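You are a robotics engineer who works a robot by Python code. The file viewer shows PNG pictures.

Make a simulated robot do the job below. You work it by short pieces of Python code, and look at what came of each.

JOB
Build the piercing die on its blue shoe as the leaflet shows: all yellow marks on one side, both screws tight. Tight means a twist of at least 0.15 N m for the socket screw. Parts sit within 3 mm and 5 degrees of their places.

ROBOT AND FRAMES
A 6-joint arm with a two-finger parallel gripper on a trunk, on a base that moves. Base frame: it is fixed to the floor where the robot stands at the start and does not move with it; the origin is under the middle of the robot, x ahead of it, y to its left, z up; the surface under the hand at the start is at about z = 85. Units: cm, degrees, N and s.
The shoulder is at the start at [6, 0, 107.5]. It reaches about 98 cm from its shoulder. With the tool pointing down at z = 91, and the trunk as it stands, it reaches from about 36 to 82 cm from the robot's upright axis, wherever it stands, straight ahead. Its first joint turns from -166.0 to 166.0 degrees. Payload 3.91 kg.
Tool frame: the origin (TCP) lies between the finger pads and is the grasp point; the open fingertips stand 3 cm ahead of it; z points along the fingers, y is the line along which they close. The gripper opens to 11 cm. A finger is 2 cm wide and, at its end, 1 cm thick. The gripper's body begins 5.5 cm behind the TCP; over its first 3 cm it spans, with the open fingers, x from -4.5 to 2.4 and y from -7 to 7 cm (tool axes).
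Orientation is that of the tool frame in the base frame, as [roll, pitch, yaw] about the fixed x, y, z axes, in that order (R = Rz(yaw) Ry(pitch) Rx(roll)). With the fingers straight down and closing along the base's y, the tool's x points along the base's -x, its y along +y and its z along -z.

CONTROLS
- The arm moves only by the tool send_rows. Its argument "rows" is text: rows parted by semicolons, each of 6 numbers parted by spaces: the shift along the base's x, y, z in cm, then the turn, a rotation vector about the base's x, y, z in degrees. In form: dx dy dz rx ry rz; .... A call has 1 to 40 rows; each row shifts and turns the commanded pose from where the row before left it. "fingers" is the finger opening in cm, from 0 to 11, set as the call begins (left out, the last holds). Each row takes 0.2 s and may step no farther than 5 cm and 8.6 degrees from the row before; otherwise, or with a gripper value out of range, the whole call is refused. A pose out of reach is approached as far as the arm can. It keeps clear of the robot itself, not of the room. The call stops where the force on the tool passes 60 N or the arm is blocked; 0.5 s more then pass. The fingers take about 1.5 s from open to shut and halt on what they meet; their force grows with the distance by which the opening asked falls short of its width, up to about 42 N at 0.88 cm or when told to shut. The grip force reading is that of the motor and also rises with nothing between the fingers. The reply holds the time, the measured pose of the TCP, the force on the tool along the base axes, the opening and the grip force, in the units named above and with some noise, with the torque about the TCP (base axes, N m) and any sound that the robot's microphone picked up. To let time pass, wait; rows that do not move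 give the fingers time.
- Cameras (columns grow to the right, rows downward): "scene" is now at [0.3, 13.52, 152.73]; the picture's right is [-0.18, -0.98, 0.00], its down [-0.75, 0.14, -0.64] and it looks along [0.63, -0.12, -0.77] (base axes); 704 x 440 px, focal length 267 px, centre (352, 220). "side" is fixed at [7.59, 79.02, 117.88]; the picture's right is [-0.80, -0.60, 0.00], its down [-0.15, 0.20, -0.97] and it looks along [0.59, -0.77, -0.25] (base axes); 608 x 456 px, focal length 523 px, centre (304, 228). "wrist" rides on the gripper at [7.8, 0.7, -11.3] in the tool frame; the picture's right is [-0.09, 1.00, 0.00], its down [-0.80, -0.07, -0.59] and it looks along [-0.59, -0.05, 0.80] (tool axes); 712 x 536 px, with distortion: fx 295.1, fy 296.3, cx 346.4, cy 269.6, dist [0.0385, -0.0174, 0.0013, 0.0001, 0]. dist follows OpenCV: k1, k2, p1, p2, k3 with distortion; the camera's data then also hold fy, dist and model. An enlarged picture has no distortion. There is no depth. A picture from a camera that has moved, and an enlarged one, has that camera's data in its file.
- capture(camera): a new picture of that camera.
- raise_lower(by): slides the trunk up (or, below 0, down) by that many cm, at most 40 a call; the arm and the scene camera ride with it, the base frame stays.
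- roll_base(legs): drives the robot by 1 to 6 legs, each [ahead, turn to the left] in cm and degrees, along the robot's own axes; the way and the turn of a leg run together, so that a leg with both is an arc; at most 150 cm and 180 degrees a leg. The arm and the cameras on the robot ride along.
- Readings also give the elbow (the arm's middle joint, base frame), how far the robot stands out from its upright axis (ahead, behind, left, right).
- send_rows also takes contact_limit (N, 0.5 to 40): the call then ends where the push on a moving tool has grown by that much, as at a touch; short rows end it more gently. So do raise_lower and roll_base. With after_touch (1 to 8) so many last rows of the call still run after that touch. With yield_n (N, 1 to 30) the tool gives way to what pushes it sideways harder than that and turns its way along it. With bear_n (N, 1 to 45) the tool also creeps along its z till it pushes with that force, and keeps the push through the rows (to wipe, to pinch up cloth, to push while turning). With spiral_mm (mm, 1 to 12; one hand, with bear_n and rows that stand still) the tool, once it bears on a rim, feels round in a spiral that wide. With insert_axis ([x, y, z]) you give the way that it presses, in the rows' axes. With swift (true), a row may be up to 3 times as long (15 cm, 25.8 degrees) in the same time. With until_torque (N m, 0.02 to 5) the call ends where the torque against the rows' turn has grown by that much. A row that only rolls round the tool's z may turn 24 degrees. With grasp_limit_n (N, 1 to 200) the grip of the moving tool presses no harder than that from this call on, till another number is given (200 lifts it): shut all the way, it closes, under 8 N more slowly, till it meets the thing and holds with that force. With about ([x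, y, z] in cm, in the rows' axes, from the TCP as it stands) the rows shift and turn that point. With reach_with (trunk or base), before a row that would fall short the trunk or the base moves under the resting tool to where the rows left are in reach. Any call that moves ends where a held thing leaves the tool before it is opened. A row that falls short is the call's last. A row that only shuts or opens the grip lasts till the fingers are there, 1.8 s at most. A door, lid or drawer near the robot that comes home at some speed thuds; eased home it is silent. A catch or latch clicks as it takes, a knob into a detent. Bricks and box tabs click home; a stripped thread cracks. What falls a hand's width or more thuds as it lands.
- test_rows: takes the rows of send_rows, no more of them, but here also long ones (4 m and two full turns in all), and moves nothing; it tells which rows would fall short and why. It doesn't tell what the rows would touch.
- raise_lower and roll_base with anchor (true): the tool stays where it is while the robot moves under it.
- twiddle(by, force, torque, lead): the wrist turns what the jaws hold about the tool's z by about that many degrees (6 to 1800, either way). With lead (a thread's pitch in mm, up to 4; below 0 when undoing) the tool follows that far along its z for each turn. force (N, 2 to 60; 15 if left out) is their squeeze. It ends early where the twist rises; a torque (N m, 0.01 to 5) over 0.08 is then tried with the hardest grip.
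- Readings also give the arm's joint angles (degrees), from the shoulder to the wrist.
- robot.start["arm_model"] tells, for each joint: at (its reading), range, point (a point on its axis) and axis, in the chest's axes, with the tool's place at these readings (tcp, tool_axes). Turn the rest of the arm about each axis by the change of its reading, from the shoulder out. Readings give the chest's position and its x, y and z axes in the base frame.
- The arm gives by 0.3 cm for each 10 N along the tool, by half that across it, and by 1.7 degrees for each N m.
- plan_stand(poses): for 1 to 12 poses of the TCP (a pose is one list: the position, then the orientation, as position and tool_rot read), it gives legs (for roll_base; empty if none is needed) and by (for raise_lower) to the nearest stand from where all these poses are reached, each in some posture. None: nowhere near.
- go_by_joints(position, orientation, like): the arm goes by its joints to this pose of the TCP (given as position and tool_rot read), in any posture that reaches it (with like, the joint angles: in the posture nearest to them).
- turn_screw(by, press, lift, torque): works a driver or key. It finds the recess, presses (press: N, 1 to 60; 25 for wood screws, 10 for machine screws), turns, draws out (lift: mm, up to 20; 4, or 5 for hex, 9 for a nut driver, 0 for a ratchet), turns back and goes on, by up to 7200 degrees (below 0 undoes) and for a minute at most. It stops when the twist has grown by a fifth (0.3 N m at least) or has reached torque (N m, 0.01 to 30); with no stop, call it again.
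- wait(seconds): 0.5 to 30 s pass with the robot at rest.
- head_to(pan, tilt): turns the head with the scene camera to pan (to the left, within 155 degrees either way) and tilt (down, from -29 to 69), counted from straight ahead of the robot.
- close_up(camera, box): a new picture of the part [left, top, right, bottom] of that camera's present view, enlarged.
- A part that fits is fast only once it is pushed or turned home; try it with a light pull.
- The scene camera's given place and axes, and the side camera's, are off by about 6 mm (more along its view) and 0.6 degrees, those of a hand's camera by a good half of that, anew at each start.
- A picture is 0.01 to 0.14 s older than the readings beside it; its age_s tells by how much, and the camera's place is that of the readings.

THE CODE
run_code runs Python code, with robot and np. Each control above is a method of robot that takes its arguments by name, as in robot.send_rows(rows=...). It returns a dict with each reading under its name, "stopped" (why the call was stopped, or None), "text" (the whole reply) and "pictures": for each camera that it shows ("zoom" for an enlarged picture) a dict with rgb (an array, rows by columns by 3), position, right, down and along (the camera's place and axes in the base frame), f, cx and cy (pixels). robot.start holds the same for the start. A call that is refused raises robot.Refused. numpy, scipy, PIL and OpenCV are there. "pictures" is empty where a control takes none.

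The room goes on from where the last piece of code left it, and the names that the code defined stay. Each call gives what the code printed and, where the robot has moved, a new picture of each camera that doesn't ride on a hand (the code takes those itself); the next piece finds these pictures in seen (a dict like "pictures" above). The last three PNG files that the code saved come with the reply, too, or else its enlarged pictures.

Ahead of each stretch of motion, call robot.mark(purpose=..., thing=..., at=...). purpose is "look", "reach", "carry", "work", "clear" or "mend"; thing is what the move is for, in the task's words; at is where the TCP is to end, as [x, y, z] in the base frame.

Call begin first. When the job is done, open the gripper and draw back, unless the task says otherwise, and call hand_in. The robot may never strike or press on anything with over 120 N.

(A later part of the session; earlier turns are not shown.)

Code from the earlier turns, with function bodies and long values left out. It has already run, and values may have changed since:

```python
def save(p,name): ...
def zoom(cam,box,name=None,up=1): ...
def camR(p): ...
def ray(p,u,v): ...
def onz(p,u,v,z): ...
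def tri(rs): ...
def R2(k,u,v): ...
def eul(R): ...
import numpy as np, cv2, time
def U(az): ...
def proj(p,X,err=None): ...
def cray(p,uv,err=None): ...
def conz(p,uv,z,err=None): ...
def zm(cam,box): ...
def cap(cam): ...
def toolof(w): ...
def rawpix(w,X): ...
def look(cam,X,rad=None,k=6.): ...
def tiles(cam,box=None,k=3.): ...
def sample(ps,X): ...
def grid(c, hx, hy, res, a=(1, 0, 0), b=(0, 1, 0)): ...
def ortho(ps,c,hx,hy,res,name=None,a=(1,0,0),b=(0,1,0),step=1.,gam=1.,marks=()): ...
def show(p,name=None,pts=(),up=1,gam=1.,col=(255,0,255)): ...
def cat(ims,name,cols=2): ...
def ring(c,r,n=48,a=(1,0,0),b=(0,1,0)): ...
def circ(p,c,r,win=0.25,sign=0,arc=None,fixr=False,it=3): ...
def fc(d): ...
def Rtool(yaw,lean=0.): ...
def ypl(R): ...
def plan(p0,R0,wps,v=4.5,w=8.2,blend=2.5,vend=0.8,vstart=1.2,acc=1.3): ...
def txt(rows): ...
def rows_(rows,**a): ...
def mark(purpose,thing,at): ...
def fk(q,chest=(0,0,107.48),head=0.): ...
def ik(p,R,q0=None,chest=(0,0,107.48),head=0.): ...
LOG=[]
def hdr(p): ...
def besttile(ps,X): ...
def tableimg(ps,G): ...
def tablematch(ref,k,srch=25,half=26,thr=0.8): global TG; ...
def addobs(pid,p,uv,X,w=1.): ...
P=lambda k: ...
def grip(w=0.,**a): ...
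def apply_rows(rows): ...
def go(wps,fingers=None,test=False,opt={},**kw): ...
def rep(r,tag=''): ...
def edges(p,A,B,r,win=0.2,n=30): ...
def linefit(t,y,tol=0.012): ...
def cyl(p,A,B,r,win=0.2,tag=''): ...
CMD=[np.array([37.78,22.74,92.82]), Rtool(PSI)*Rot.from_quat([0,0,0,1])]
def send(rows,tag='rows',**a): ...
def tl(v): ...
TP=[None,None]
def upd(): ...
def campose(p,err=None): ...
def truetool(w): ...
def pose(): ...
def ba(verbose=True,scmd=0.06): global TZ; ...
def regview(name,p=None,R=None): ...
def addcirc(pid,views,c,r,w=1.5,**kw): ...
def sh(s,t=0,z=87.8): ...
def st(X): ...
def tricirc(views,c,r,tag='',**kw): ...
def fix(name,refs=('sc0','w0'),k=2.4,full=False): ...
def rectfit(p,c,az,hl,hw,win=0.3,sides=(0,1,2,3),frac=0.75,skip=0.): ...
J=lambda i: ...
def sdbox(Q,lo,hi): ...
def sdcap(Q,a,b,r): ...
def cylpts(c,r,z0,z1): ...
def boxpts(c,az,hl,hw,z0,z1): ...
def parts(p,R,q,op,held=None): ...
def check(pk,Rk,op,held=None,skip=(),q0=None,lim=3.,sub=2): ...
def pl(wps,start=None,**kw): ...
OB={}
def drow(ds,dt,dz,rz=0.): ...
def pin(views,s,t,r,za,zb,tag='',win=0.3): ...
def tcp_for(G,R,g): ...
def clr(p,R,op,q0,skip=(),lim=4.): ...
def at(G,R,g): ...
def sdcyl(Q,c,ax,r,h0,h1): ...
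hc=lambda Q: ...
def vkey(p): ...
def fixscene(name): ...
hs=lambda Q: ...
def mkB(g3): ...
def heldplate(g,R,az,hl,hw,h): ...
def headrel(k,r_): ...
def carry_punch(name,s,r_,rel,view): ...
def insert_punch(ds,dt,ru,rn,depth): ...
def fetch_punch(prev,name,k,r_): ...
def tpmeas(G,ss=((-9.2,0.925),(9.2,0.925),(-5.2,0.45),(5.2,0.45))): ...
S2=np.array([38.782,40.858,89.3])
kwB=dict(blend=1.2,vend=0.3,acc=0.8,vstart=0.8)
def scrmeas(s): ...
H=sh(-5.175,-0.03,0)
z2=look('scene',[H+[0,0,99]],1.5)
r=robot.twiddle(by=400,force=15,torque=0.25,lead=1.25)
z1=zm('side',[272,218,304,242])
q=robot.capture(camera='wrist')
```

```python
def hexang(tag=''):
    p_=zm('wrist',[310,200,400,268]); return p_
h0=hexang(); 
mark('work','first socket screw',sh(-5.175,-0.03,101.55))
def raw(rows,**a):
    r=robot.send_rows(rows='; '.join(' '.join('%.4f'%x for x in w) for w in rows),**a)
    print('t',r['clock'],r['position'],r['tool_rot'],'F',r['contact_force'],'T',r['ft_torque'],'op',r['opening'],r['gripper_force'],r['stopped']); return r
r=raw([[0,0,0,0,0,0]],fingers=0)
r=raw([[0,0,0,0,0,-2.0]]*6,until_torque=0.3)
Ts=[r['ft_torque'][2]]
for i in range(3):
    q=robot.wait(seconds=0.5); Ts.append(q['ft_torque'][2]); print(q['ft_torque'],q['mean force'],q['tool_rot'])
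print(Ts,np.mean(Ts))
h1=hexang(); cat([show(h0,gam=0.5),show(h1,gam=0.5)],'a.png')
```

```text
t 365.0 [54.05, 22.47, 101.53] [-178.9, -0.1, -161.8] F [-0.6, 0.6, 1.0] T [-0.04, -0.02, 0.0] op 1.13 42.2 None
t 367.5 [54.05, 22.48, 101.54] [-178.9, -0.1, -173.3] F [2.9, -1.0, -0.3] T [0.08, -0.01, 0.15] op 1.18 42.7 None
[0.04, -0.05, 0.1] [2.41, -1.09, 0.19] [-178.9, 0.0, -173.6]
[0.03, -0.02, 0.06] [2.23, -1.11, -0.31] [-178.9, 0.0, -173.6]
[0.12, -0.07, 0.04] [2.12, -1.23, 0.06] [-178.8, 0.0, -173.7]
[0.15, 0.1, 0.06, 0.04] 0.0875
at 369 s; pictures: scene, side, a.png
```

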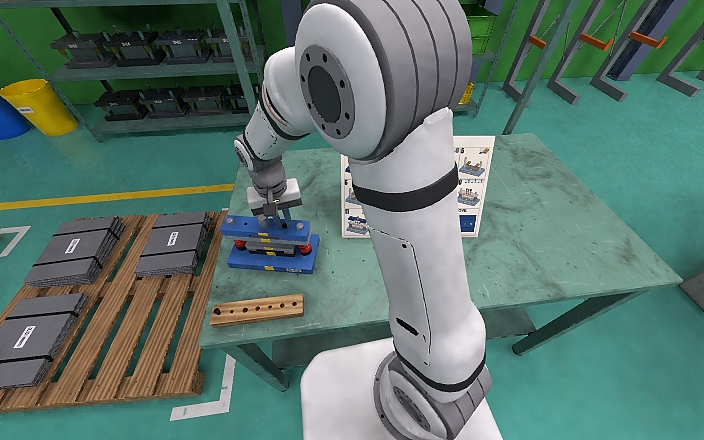

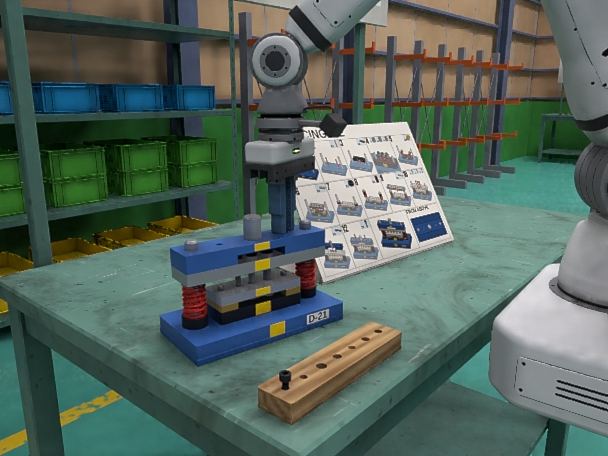

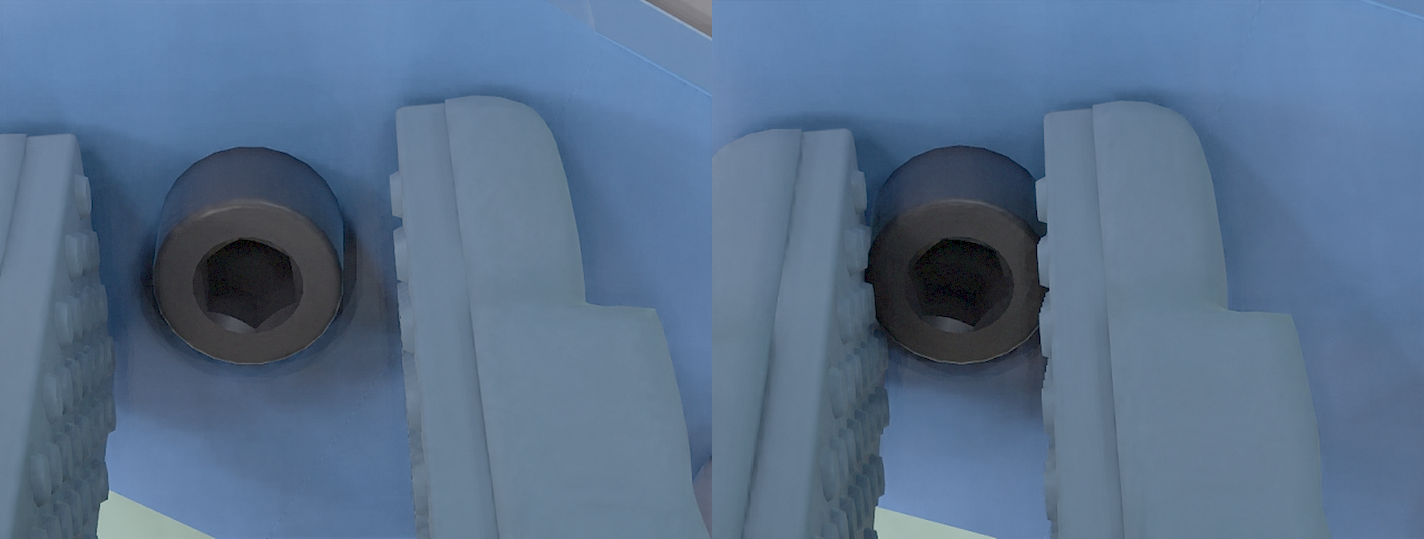

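```python
r=raw([[0,0,0,0,0,-6.0]]*5,until_torque=0.17)
h2=hexang(); cat([show(h1,gam=0.5),show(h2,gam=0.5)],'a.png')
print(r['text'])
```

```text
t 369.9 [54.02, 22.47, 101.54] [-178.7, 0.0, -177.3] F [-0.4, -0.2, 1.1] T [-0.04, -0.01, 0.03] op 1.18 42.0 stopped in row 3: the torque grew by the amount asked; the commanded pose is now the measured one
clock: 369.9
position: [54.02, 22.47, 101.54]
tool_rot: [-178.7, 0.0, -177.3]
contact_force: [-0.4, -0.2, 1.1]
ft_torque: [-0.04, -0.01, 0.03]
opening: 1.18
gripper_force: 42.0
joint angles: [-29.7, 18.8, 0.0, 113.7, -1.4, 48.1, 28.0]
elbow: [27.72, 8.31, 143.99]
joints allow a turn about the tool's z of: [140.0, -200.0]
trunk travel left (down, up): [-50.0, 11.0]
robot x, y, heading: [7.8, 0.45, 0.0]
stands out: [52.1, 26.0, 28.6, 26.3]
chest position: [7.72, 0.02, 107.56]
chest axes: [[1.0, 0.0, -0.0001], [0.0, 1.0, 0.0], [0.0001, 0.0, 1.0]]
head pan, tilt: [-10.5, 50.1]
stopped in row 3: the torque grew by the amount asked; the commanded pose is now the measured one
at 370 s; pictures: scene, side, a.png
```

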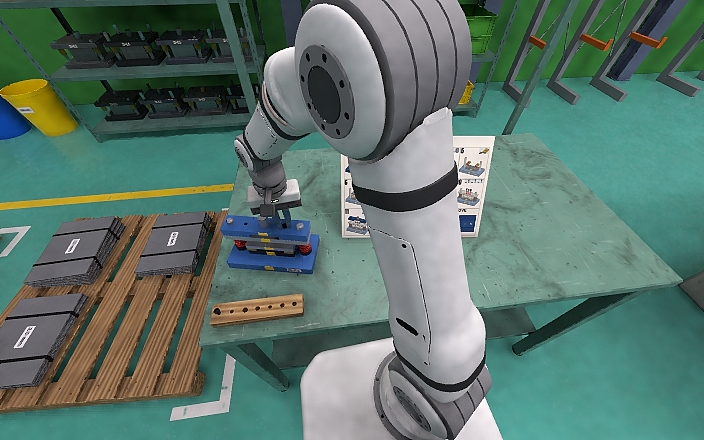

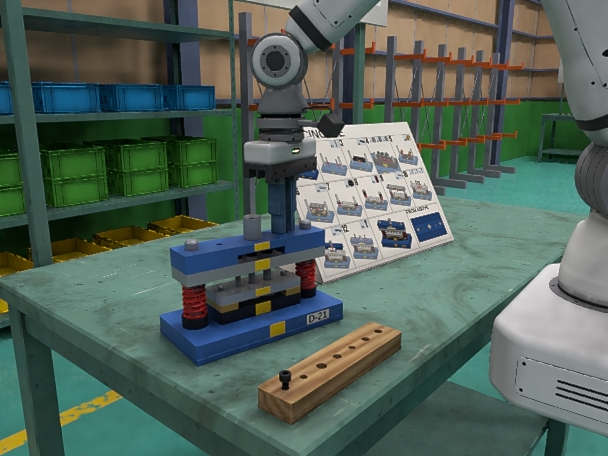

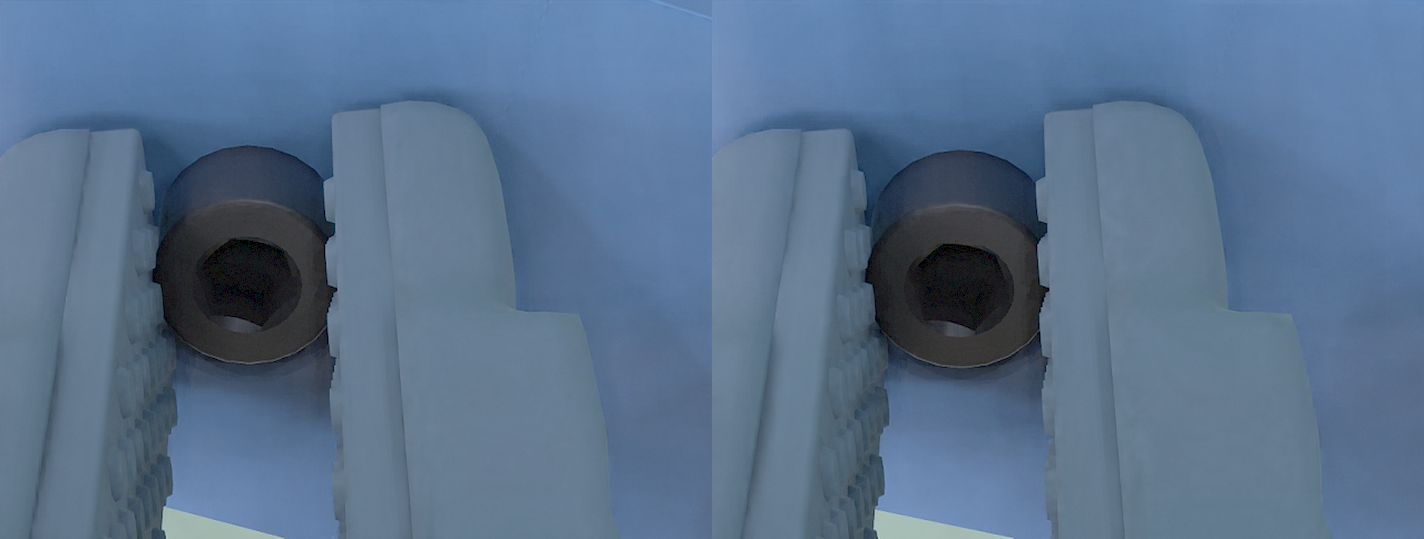

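```python
pc=cap('wrist'); 
try:
    p_,R_=toolof(pc)
except Exception as e:
    print('err',e)
from scipy.spatial.transform import Rotation as Rot_
Rraw=Rot_.from_euler('xyz',r['tool_rot'],degrees=True)
print(p_,ypl(R_),ypl(Rraw))
CMD[0]=np.array(p_); CMD[1]=R_
RS2=Rtool(220)
OB['scr1']=np.array([sh(-5.175+0.65*np.cos(a),-0.03+0.65*np.sin(a),z) for a in np.linspace(0,2*np.pi,12,endpoint=False) for z in (98.4,99.12)])
c=CMD[0].copy()
wD=[(c+[0,0,2.6],Rtool(ypl(R_)[0]%360)),(sh(-3.2,-6,104.3),Rtool(195)),(S2+[0,0,7.5],RS2),(S2+[0,0,4.0],RS2)]
kwD=dict(blend=1.2,vend=0.4,acc=0.9,vstart=0.8)
pk,Rk=pl(wD,**kwD); print(np.round([list(st(p))+[ypl(R)[0]] for p,R in zip(pk,Rk)],2))
check(pk,Rk,2.4)
```

```text
[ 53.93   22.487 101.534] (np.float64(182.53136235280536), np.float64(0.1319773646632293), np.float64(-1.1169912108195381)) (np.float64(182.7), np.float64(3.231082498874187e-16), np.float64(-1.3000000000000027))
[[ -5.2   -0.1  101.53 182.53]
 [ -5.2   -0.1  102.3  182.53]
 [ -5.11  -0.38 103.85 183.11]
 [ -4.4   -2.48 104.2  187.55]
 [ -3.4   -5.36 104.26 193.63]
 [ -1.08  -8.53 102.92 199.6 ]
 [  1.46 -11.56 101.26 205.13]
 [  4.   -14.59  99.6  210.66]
 [  6.26 -17.28  98.13 215.57]
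 [  7.97 -19.33  96.88 219.29]
 [  8.3  -19.71  94.92 220.  ]
 [  8.3  -19.71  93.68 220.  ]
 [  8.3  -19.71  93.3  220.  ]]
rows 12 ik err 0.00 q min [-59.  13.   0. 113.  -1.  37.  19.] max [-30.  28.   0. 117.   0.  51.  28.] max step [5. 3. 0. 2. 1. 2. 2.]
   [(('finger', 'top'), (0.16, 0.0)), (('finger', 'scr1'), (0.51, 0.0)), (('finger', 'pilR'), (0.69, 0.5)), (('finger', 'shank'), (1.03, 0.0)), (('finger', 'rack'), (1.1, 12.0)), (('finger', 'heads'), (1.4, 0.0)), (('finger', 'plate'), (2.59, 0.0))]
at 370 s; pictures: none, as the robot has not moved
```

```python
mark('clear','first socket screw',c+[0,0,2.6])
send([[0,0,0,0,0,0],[0,0,0.1,0,0,0]],fingers=2.3)
mark('reach','second socket screw',S2+[0,0,2.4])
go(wD,**kwD)
fix('w38'); p,R=upd(); print('tool',p,st(p))
zb=look('wrist',[S2,S2-[0,0,2]],1.3); d=circ(zb,S2-[0,0,0.04],0.64,win=0.3); rel=R.inv().apply(d['c']-p); print(fc(d),'rel',rel)
show(zb,'a.png',[ring(d['c'],d['r'])],gam=0.6)
z1=zm('side',[272,218,304,242]); 
show(z1,'b.png',pts=[ring(H+[0,0,98.32],0.65),ring(H+[0,0,99.12],0.65)],gam=0.55,up=1.2)
```

```text
rows2 t370.7 p [ 53.96  22.5  101.58] off [ 0.03  0.01 -0.05] ypl [182.54   0.12  -1.13] F [-0.6, 0.2, 0.4] T [0.0, -0.01, 0.0] open 2.28 gf 0.0 stop None []
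go12 t373.5 p [38.78 40.78 93.16] off [-0.   -0.07 -0.14] ypl [219.96  -0.13  -0.1 ] F [0.3, 0.0, 0.7] T [0.03, -0.01, 0.0] open 2.28 gf 0.1 stop None []
sc0 w38 14 matches; shift [ 0.119 -0.082  0.   ] sd [0.017 0.027 0.   ]
w0 w38 13 matches; shift [ 0.126 -0.086  0.   ] sd [0.018 0.019 0.   ]
fix [-0.078  0.052 -0.038  0.039  0.032  0.035] true-cmd [-0.09  -0.01  -0.175] ypl [219.99  -0.12  -0.05]
tool [38.693 40.848 93.126] [  8.265 -19.798  93.126]
[38.779 40.86  89.26 ] r0.652 n65 e0.003 rel [-0.081 -0.043  3.866]
at 373 s; pictures: scene, side, a.png, b.png
```

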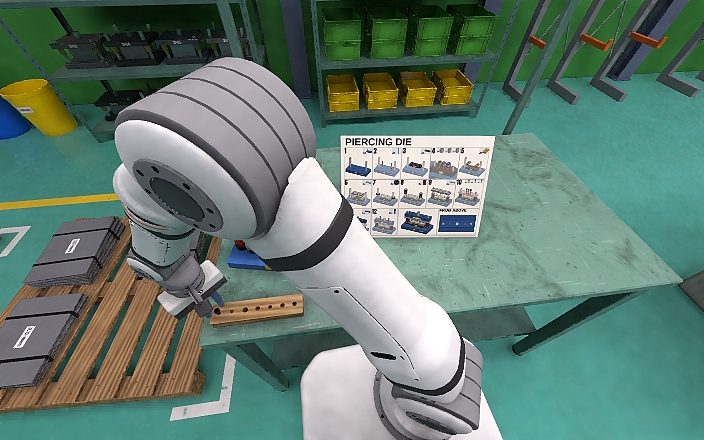

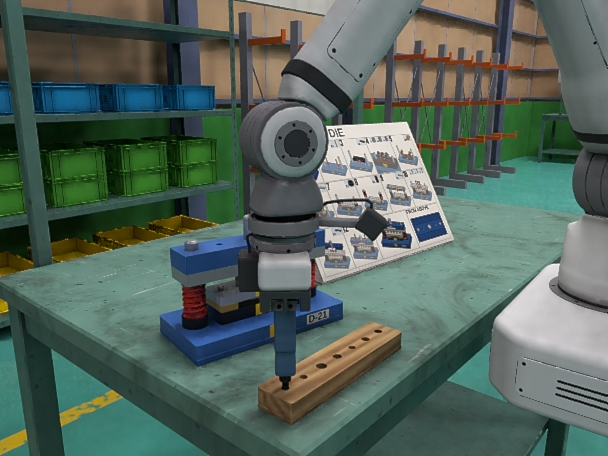

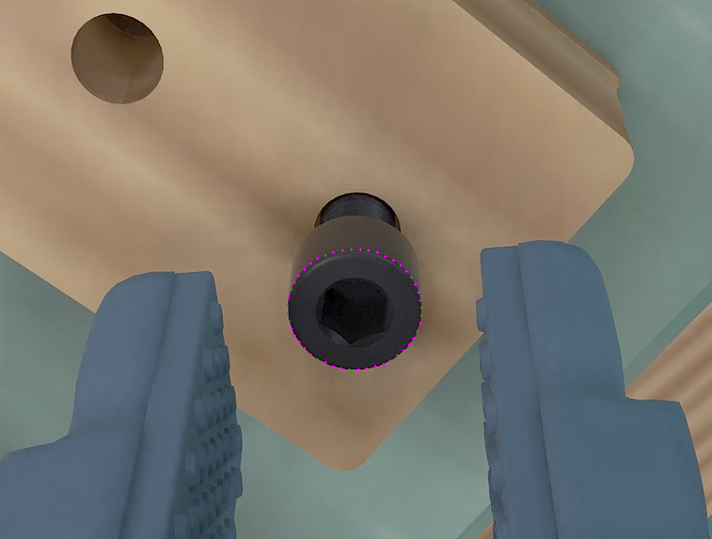

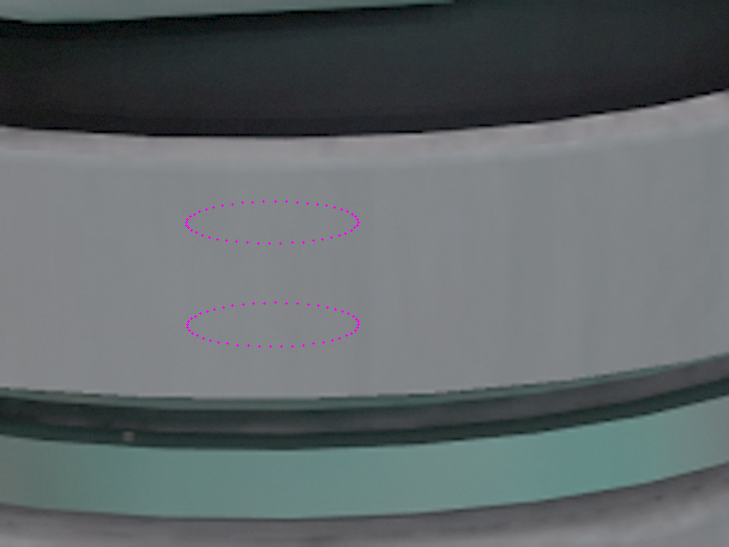

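```python
dv=R.apply([rel[0],rel[1]+0.02,0]); dv[2]=0
send([[dv[0]*0.6,dv[1]*0.6,-0.45,0,0,0],[dv[0]*0.4,dv[1]*0.4,-0.58,0,0,0],[0,0,-0.38,0,0,0]])
fix('w39'); p,R=upd(); print('tool',p)
zb=look('wrist',[S2,S2-[0,0,2]],1.3); d=circ(zb,S2-[0,0,0.04],0.64,win=0.3); rel=R.inv().apply(d['c']-p); print(fc(d),'rel',rel)
show(zb,'a.png',[ring(d['c'],d['r'])],gam=0.6)
if abs(rel[0])<0.12 and abs(rel[1])<0.1 and 2.36<rel[2]<2.56:
    grip(0)
    c=CMD[0].copy()
    wE=[(c+[0,0,5.2],RS2),(sh(6.2,-8,106.6),RS2),(sh(5.2,0,106.6),RS2),(sh(5.2,0,105.6),RS2)]
    pk,Rk=pl(wE,**kwB); print(np.round([st(p) for p in pk],2)); check(pk,Rk,1.3,skip=('rack',))
```

```text
rows3 t374.4 p [39.   40.78 91.99] off [ 0.14 -0.11  0.1 ] ypl [220.    -0.11  -0.11] F [-0.1, 1.1, 0.3] T [-0.01, -0.02, 0.0] open 2.28 gf 0.1 stop None []
sc0 w39 16 matches; shift [ 0.301 -0.183  0.   ] sd [0.031 0.044 0.   ]
w0 w39 14 matches; shift [ 0.306 -0.192  0.   ] sd [0.012 0.032 0.   ]
fix [-0.197  0.136 -0.098  0.073  0.061  0.015] true-cmd [-0.071  0.041 -0.004] ypl [220.02  -0.11  -0.01]
tool [38.788 40.934 91.886]
[38.778 40.852 89.26 ] r0.653 n66 e0.003 rel [ 0.055 -0.055  2.627]
at 374 s; pictures: scene, side, a.png
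```

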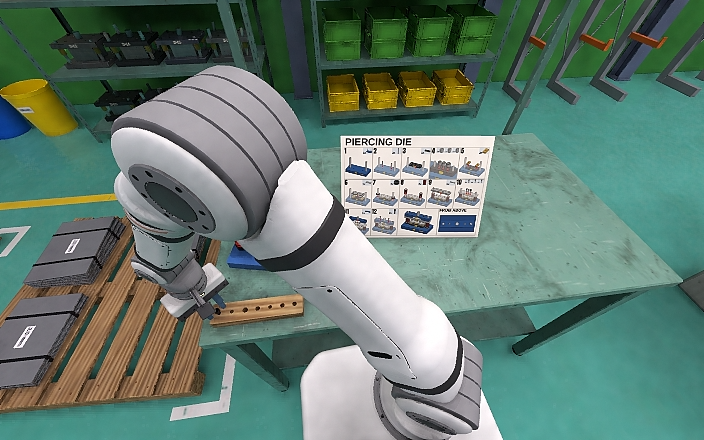

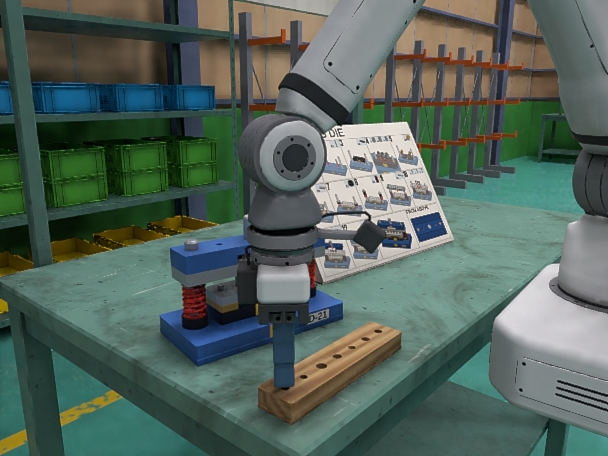

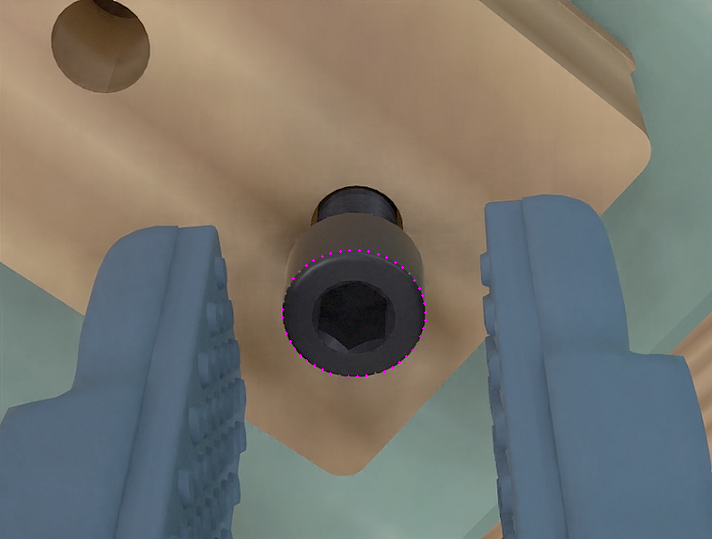

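```python
dv=R.apply([0.04,-0.02,0])
send([[dv[0],dv[1],-0.17,0,0,0]])
fix('w40'); p,R=upd(); print('tool',p)
zb=look('wrist',[S2,S2-[0,0,2]],1.3); d=circ(zb,S2-[0,0,0.04],0.64,win=0.3); rel=R.inv().apply(d['c']-p); print(fc(d),'rel',rel)
show(zb,'a.png',[ring(d['c'],d['r'])],gam=0.6)
if abs(rel[0])<0.12 and abs(rel[1])<0.1 and 2.36<rel[2]<2.56:
    grip(0)
    c=CMD[0].copy()
    wE=[(c+[0,0,5.2],RS2),(sh(6.2,-8,106.6),RS2),(sh(5.2,0,106.6),RS2),(sh(5.2,0,105.6),RS2)]
    pk,Rk=pl(wE,**kwB); print(np.round([st(p) for p in pk],2)); check(pk,Rk,1.3,skip=('rack',))
```

```text
rows1 t374.9 p [38.84 40.91 91.6 ] off [ 0.    0.05 -0.12] ypl [220.01  -0.25  -0.09] F [0.3, -0.5, 0.3] T [0.02, -0.01, 0.01] open 2.28 gf 0.1 stop None []
sc0 w40 14 matches; shift [ 0.024 -0.064  0.   ] sd [0.029 0.022 0.   ]
w0 w40 14 matches; shift [ 0.014 -0.065  0.   ] sd [0.021 0.009 0.   ]
fix [-0.06   0.046  0.04   0.083 -0.036 -0.005] true-cmd [-0.049  0.117 -0.074] ypl [220.01  -0.17  -0.05]
tool [38.792 40.969 91.647]
[38.777 40.86  89.26 ] r0.652 n67 e0.003 rel [ 0.074 -0.072  2.387]
grip t375.7 p [38.87 40.72 91.61] off [ 0.03 -0.13 -0.11] ypl [220.    -0.17   0.  ] F [-0.1, 1.0, 0.6] T [-0.02, -0.01, -0.02] open 1.17 gf 42.6 stop None ['mean force: [-0.4, 0.0, -0.23]']
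[[  8.31 -19.66  91.72]
 [  8.31 -19.66  92.48]
 [  8.31 -19.66  94.01]
 [  8.3  -19.6   96.29]
 [  7.95 -17.7   98.55]
 [  7.43 -14.79 100.96]
 [  6.84 -11.53 103.67]
 [  6.27  -8.37 106.21]
 [  5.84  -5.13 106.6 ]
 [  5.52  -2.58 106.6 ]
 [  5.3   -0.78 106.56]
 [  5.21  -0.06 105.88]
 [  5.2    0.   105.6 ]]
rows 12 ik err 0.00 q min [-58.  20.   0.  96.   0.  35.  -3.] max [-37.  30.   0. 114.   0.  60.  18.] max step [4. 2. 0. 4. 0. 4. 4.]
   [(('finger', 'shank'), (2.54, 12.0))]
at 376 s; pictures: scene, side, a.png
```

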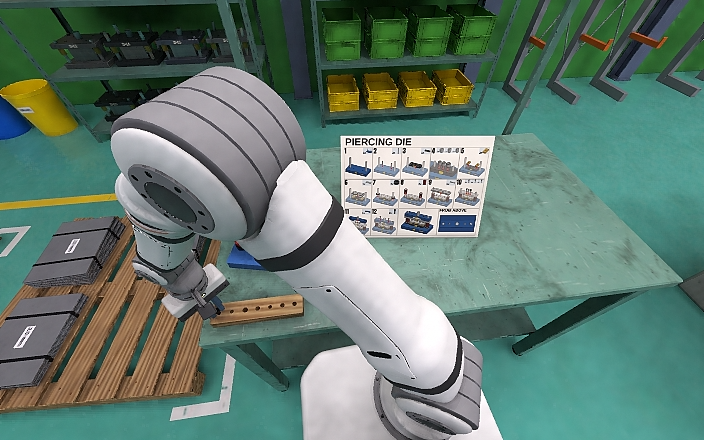

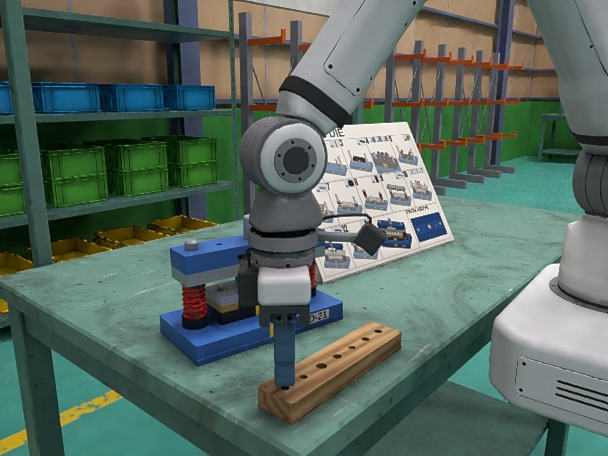

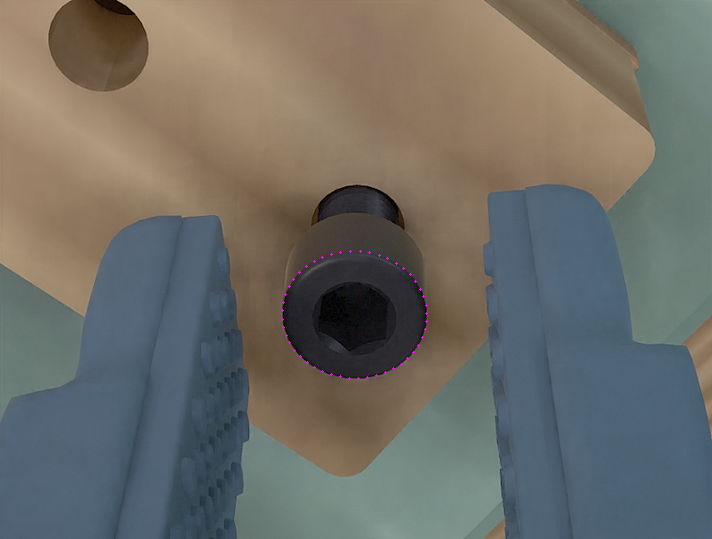

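```python
mark('carry','second socket screw',sh(5.2,0,101.95))
go(wE,**kwB)
fix('w41'); print('tool',st(TP[0]))
zw,zsd,zsc=scrmeas(5.2)
```

```text
go12 t378.5 p [ 56.96  32.37 105.53] off [ 0.08 -0.1  -0.07] ypl [219.92  -0.24  -0.18] F [0.7, -0.6, -0.1] T [0.01, -0.02, 0.01] open 1.17 gf 41.6 stop None []
sc0 w41 68 matches; shift [ 0.057 -0.147  0.   ] sd [0.031 0.021 0.   ]
w0 w41 42 matches; shift [ 0.054 -0.136  0.   ] sd [0.018 0.024 0.   ]
fix [-0.017  0.071  0.006  0.08   0.041  0.043] true-cmd [ 0.048 -0.004 -0.064] ypl [219.97  -0.22  -0.09]
tool [  5.208   0.049 105.537]
     wrist dir [ 0.55 -0.84  0.  ] offA 0.037 offB 0.021 r 0.394 n 27
     side dir [-0.69 -0.73  0.  ] offA -0.017 offB -0.017 r 0.357 n 29
screw at 101.63744389219092 [5.195 0.045] at 99.73744389219092 [5.204 0.031]
    wrist [ 5.248  0.005 98.32 ] r0.457 n67
    side [ 5.228  0.    98.32 ] r0.444 n75
    scene [ 5.26   0.005 98.32 ] r0.442 n85
hole shoe coords [ 5.243 -0.006 98.33 ] [0.008, 0.013, 0.009]
at 378 s; pictures: scene, side, a.png
```

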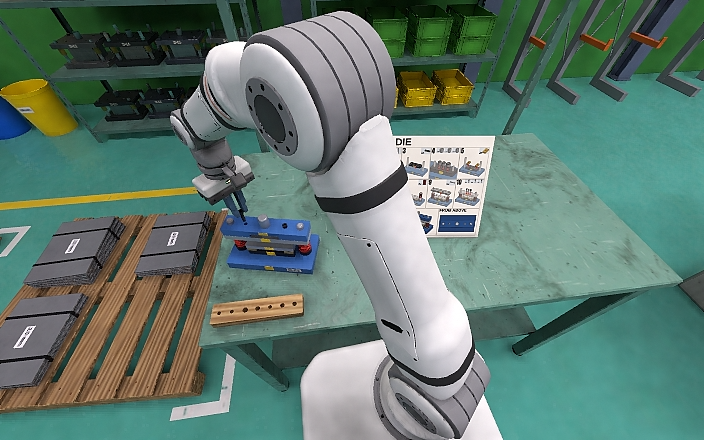

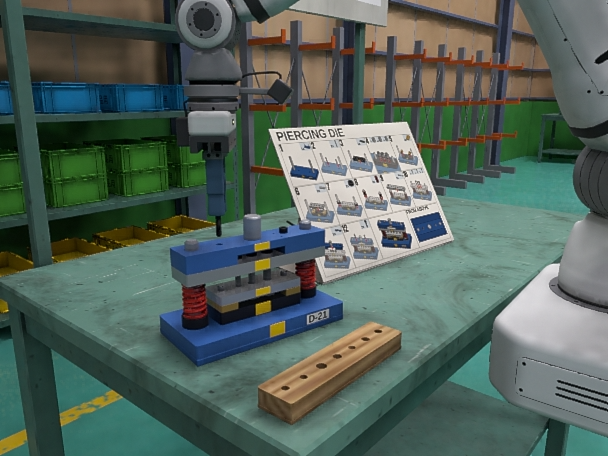

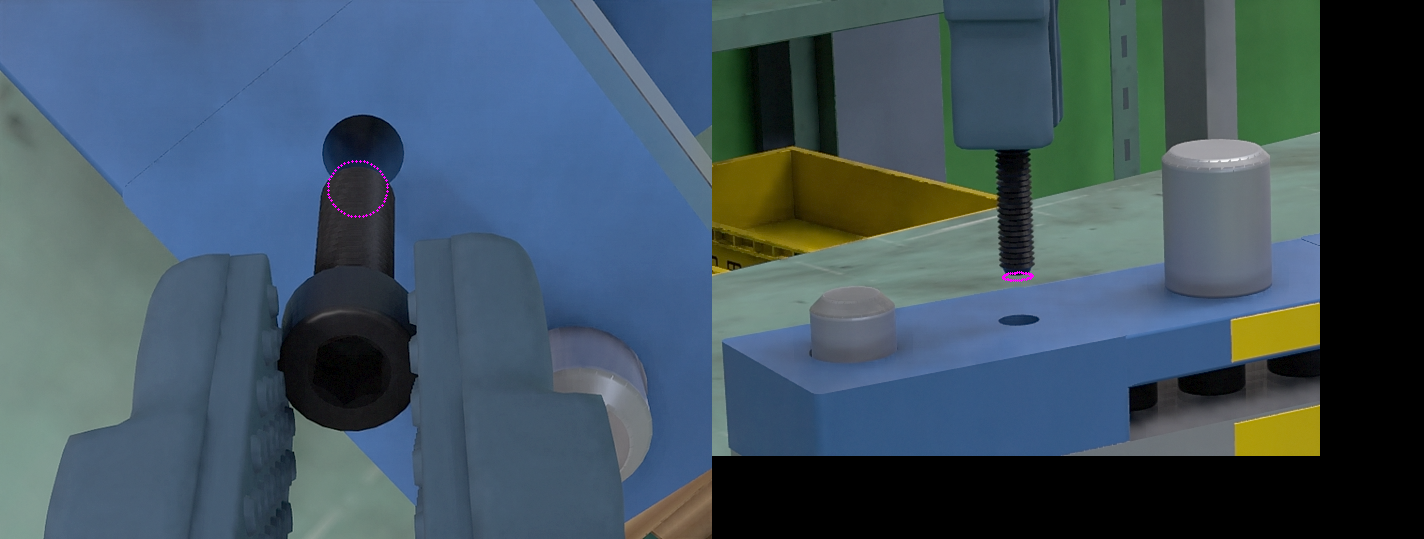

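```python
send([drow(0.025,-0.025,-0.45),drow(0.01,-0.01,-0.35)])
fix('w42'); print('tool',st(TP[0]))
s=5.2
zw=look('wrist',[tl([0,0,2]),sh(s,0,98.3)],1.2); zsd=look('side',[tl([0,0,3]),sh(s,0,98.3)],1.)
z0=TP[0][2]
a,b=pin([zw,zsd],s,0,0.4,z0-3.9,z0-5.8,'screw')
e=np.array([5.24,-0.003])-b; print('err',e)
if np.linalg.norm(e)<0.2:
    rest=z0-101.95-0.7-0.5
    rows=[drow(e[0]*0.85,e[1]*0.85,-0.1),drow(0,0,-0.12),drow(0,0,-0.2),drow(0,0,-0.28)]+[drow(0,0,-rest/4)]*4+[drow(0,0,-0.2),drow(0,0,-0.15),drow(0,0,-0.12),drow(0,0,-0.12),drow(0,0,-0.12),drow(0,0,-0.1)]
    r=send(rows,contact_limit=5)
    fix('w43'); print('tool',st(TP[0]))
    zw=look('wrist',[tl([0,0,2]),sh(s,0,98.3)],1.2); zsd=look('side',[tl([0,0,3]),sh(s,0,98.3)],1.)
cat([show(z,gam=0.7) for z in (zw,zsd)],'a.png')
```

```text
rows2 t379.2 p [ 56.96  32.38 104.81] off [ 0.1  -0.12  0.01] ypl [219.94  -0.14  -0.1 ] F [0.4, 1.0, 0.3] T [0.02, 0.03, 0.0] open 1.17 gf 42.0 stop None []
sc0 w42 69 matches; shift [ 0.085 -0.1    0.   ] sd [0.041 0.027 0.   ]
w0 w42 40 matches; shift [ 0.054 -0.076  0.   ] sd [0.023 0.031 0.   ]
fix [-0.01   0.071 -0.024 -0.008  0.061  0.035] true-cmd [ 0.071 -0.049 -0.02 ] ypl [219.97  -0.19  -0.06]
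tool [  5.206   0.048 104.782]
     wrist dir [ 0.55 -0.84  0.  ] offA 0.035 offB 0.016 r 0.394 n 27
     side dir [-0.69 -0.73  0.  ] offA -0.030 offB -0.027 r 0.360 n 29
screw at 100.88159445633774 [5.207 0.052] at 98.98159445633775 [5.214 0.033]
err [ 0.026 -0.036]
rows14 t382.2 p [ 56.85  32.57 101.98] off [0.01 0.03 0.  ] ypl [220.01  -0.32  -0.23] F [-1.0, -2.8, 1.2] T [-0.1, -0.01, -0.02] open 1.17 gf 42.1 stop stopped in row 13: the force on the tool changed by as much as was asked ['']
sc0 w43 67 matches; shift [0.034 0.037 0.   ] sd [0.034 0.02  0.   ]
w0 w43 39 matches; shift [0.011 0.036 0.   ] sd [0.022 0.016 0.   ]
fix [ 0.004 -0.029 -0.017  0.001  0.017 -0.043] true-cmd [ 0.016 -0.003 -0.018] ypl [219.96  -0.34  -0.22]
tool [  5.257  -0.048 101.96 ]
at 382 s; pictures: scene, side, a.png
```

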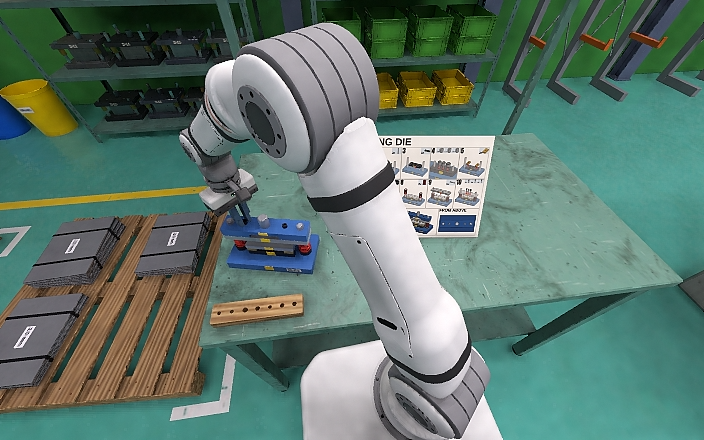

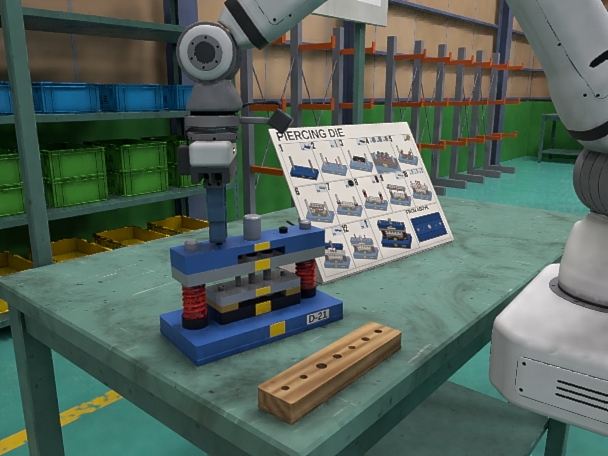

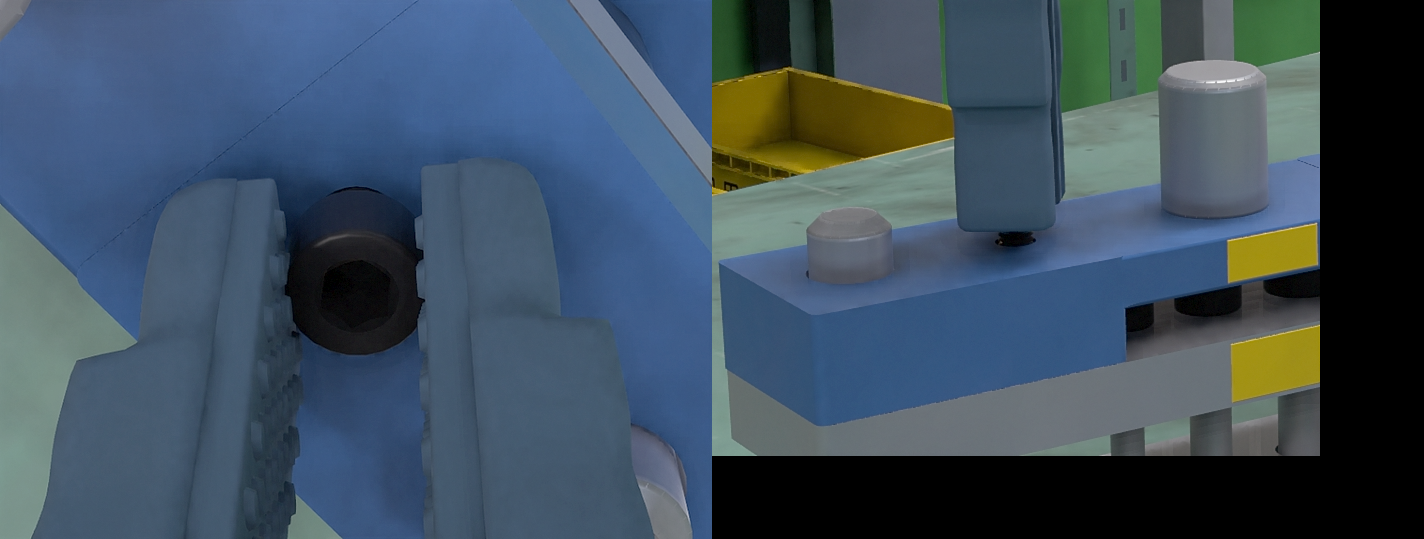

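```python
mark('work','second socket screw',sh(5.24,0,101.5))
r=robot.twiddle(by=1800,force=15,torque=0.2,lead=1.25)
print(r['text']); rep(r,'twiddle')
H2=sh(5.24,-0.003,0)
z1=look('side',[H2+[0,0,98.8]],1.3)
show(z1,'a.png',pts=[ring(H2+[0,0,98.32],0.65),ring(H2+[0,0,99.12],0.65)],gam=0.55,up=1.4)
show(zm('wrist',[280,190,420,295]),'b.png',gam=0.6)
```

```text
clock: 447.5
position: [56.92, 32.44, 101.52]
tool_rot: [-179.7, 1.0, 69.7]
contact_force: [0.1, -0.4, -0.2]
mean force: [-0.04, -0.02, -0.52]
ft_torque: [-0.03, 0.01, 0.03]
opening: 2.11
gripper_force: 0.1
joint angles: [-37.1, 28.3, 0.0, 98.1, -0.3, 54.5, 147.6]
elbow: [31.29, 13.42, 140.75]
trunk travel left (down, up): [-50.0, 11.0]
robot x, y, heading: [7.8, 0.45, 0.0]
stands out: [55.4, 26.0, 42.4, 26.3]
chest position: [7.72, 0.04, 107.55]
chest axes: [[1.0, 0.0, -0.0001], [0.0, 1.0, -0.0001], [0.0001, 0.0001, 1.0]]
head pan, tilt: [-10.5, 50.1]
fingers rolled: 1230.0
strokes: 8
twiddle t447.5 p [ 56.91  32.56 101.53] off [ 0.07  0.03 -0.45] ypl [69.69  0.92 -0.29] F [0.1, -0.4, -0.2] T [-0.03, 0.01, 0.03] open 2.11 gf 0.1 stop None ['mean force: [-0.04, -0.02, -0.52]', 'fingers rolled: 1230.0', 'strokes: 8']
at 448 s; pictures: scene, side, a.png, b.png
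```

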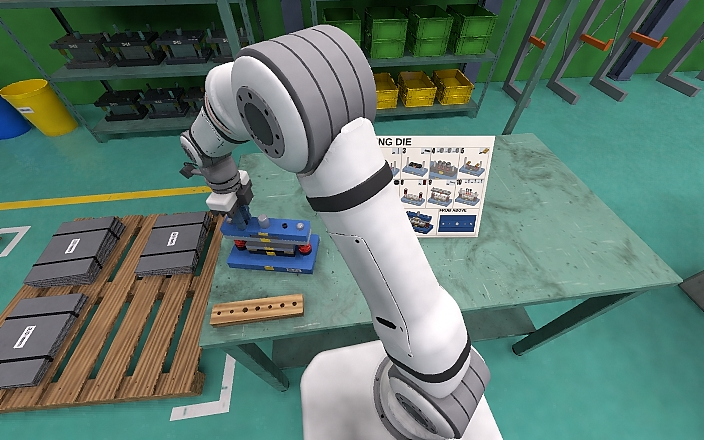

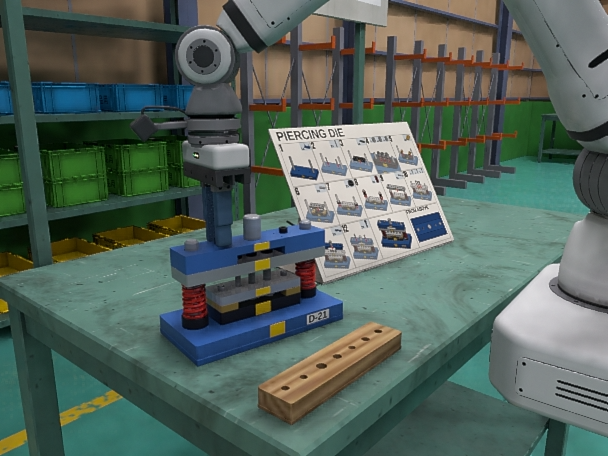

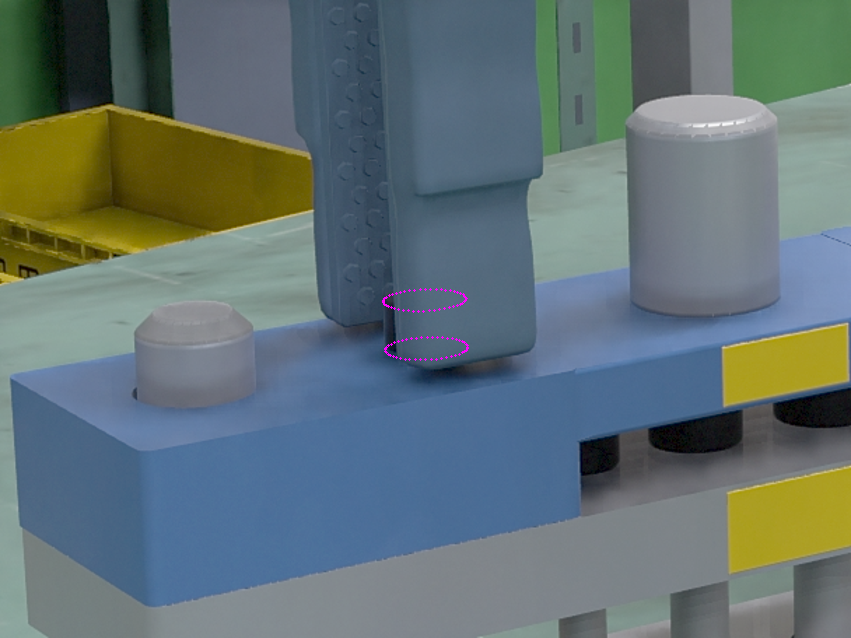

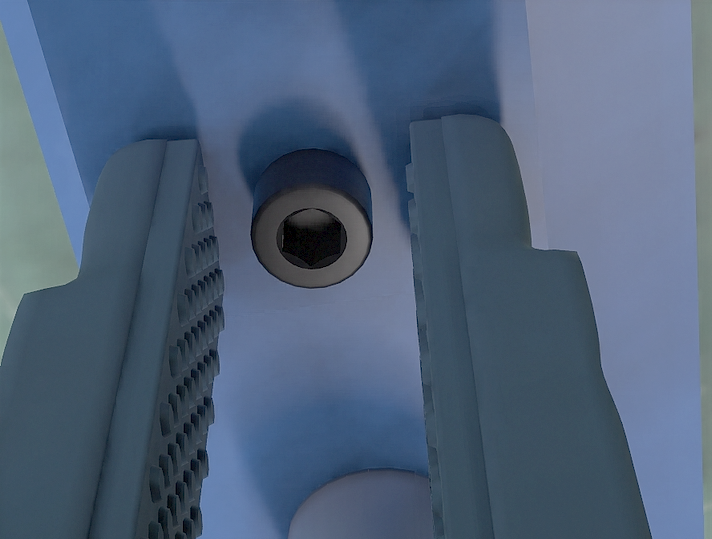

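```python
r=robot.twiddle(by=400,force=15,torque=0.2,lead=1.25)
print(r['text']); rep(r,'twiddle')
z1=look('side',[H2+[0,0,98.8]],1.3)
show(z1,'a.png',pts=[ring(H2+[0,0,98.32],0.65),ring(H2+[0,0,99.12],0.65)],gam=0.55,up=1.4)
h0=hexang(); show(h0,'b.png',gam=0.5)
```

```text
clock: 489.9
position: [56.96, 32.48, 101.33]
tool_rot: [-179.4, 0.6, 86.1]
contact_force: [0.4, 0.2, 0.6]
mean force: [-0.31, -0.11, 0.42]
ft_torque: [0.06, 0.0, -0.04]
opening: 2.05
gripper_force: 0.1
joint angles: [-37.0, 28.4, 0.0, 98.1, -0.1, 54.2, 130.9]
elbow: [31.64, 13.14, 140.65]
trunk travel left (down, up): [-50.0, 11.0]
robot x, y, heading: [7.8, 0.45, 0.0]
stands out: [55.3, 26.0, 43.0, 26.3]
chest position: [7.71, 0.03, 107.55]
chest axes: [[1.0, 0.0, -0.0001], [0.0, 1.0, 0.0], [0.0001, 0.0, 1.0]]
head pan, tilt: [-10.5, 50.1]
fingers rolled: 340.0
strokes: 5
stopped: the twist at the wrist rose to the torque asked for
twiddle t489.9 p [ 56.86  32.49 101.37] off [ 0.02 -0.05 -0.61] ypl [86.02  0.56 -0.58] F [0.4, 0.2, 0.6] T [0.06, 0.0, -0.04] open 2.05 gf 0.1 stop the twist at the wrist rose to the torque asked for ['mean force: [-0.31, -0.11, 0.42]', 'fingers rolled: 340.0', 'strokes: 5', 'stopped: the twist at the wrist rose to the torque asked for']
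at 490 s; pictures: scene, side, a.png, b.png
```

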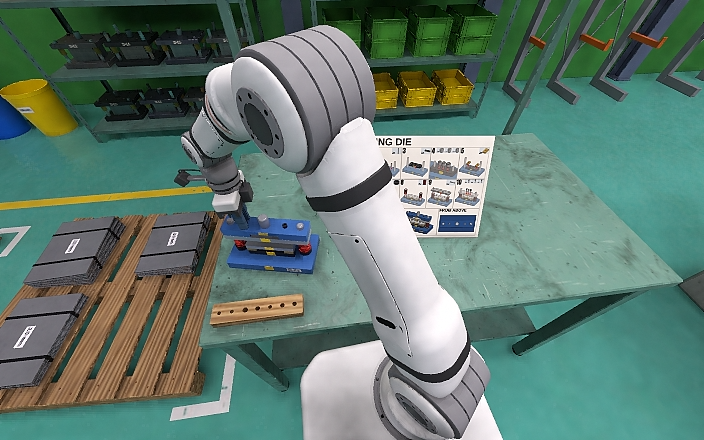

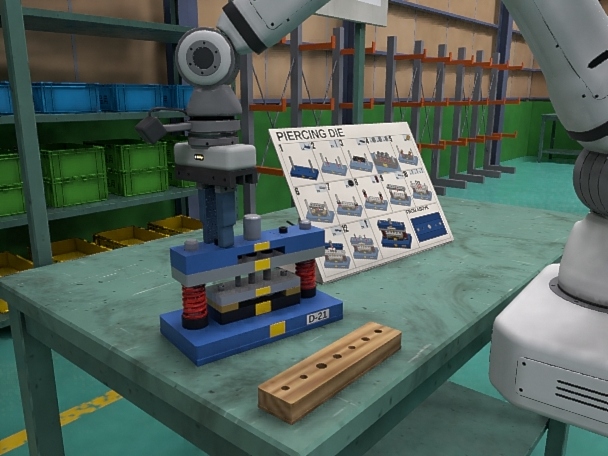

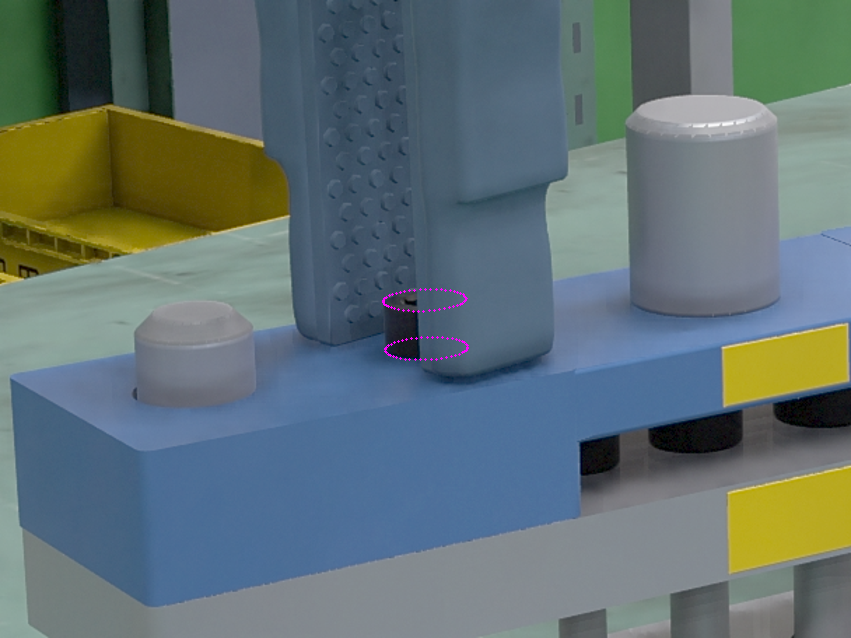

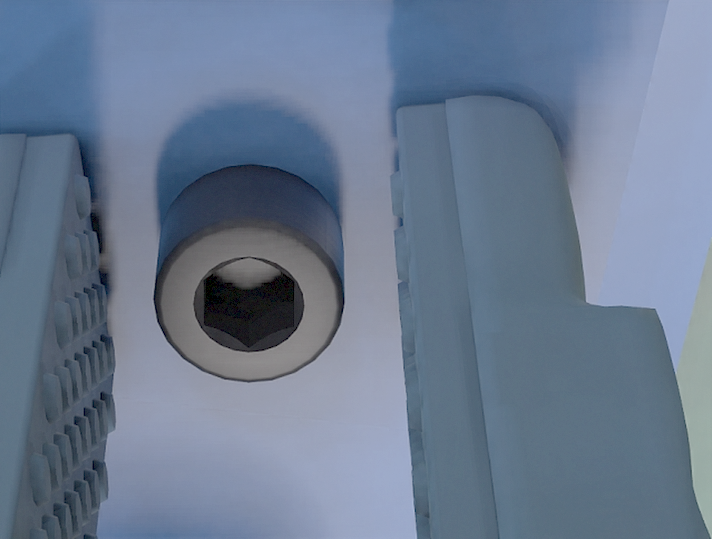

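```python
r=raw([[0,0,0.15,0,0,0]])
r=raw([[0,0,0,0,0,0]],fingers=0)
h1=hexang()
r=raw([[0,0,0,0,0,-6.0]]*4,until_torque=0.17)
h2=hexang(); cat([show(h1,gam=0.5),show(h2,gam=0.5)],'a.png')
print(r['text'])
z1=look('side',[H2+[0,0,98.8]],1.3)
show(z1,'b.png',pts=[ring(H2+[0,0,98.32],0.65),ring(H2+[0,0,99.12],0.65)],gam=0.55,up=1.4)
```

```text
t 490.6 [56.86, 32.52, 101.49] [-179.4, 0.6, 86.1] F [-0.3, -0.6, -0.7] T [0.02, 0.02, 0.0] op 2.05 0.0 None
t 491.4 [56.83, 32.53, 101.48] [-179.3, 0.6, 86.1] F [-1.1, 0.3, 0.7] T [-0.01, 0.07, -0.01] op 1.14 42.6 None
t 492.4 [56.83, 32.53, 101.48] [-179.5, 0.5, 79.2] F [0.0, -0.3, 0.9] T [-0.06, -0.02, -0.06] op 1.13 42.1 stopped in row 3: the torque grew by the amount asked; the commanded pose is now the measured one
clock: 492.4
position: [56.83, 32.53, 101.48]
tool_rot: [-179.5, 0.5, 79.2]
contact_force: [0.0, -0.3, 0.9]
ft_torque: [-0.06, -0.02, -0.06]
opening: 1.13
gripper_force: 42.1
joint angles: [-37.0, 28.3, 0.0, 98.1, 0.0, 54.3, 137.8]
elbow: [31.59, 13.31, 141.14]
joints allow a turn about the tool's z of: [30.0, -310.0]
trunk travel left (down, up): [-50.0, 11.0]
robot x, y, heading: [7.8, 0.45, 0.0]
stands out: [55.2, 26.0, 42.8, 26.3]
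chest position: [7.71, 0.03, 107.56]
chest axes: [[1.0, 0.0, -0.0001], [0.0, 1.0, 0.0], [0.0001, 0.0, 1.0]]
head pan, tilt: [-10.5, 50.1]
stopped in row 3: the torque grew by the amount asked; the commanded pose is now the measured one
at 492 s; pictures: scene, side, a.png, b.png
```

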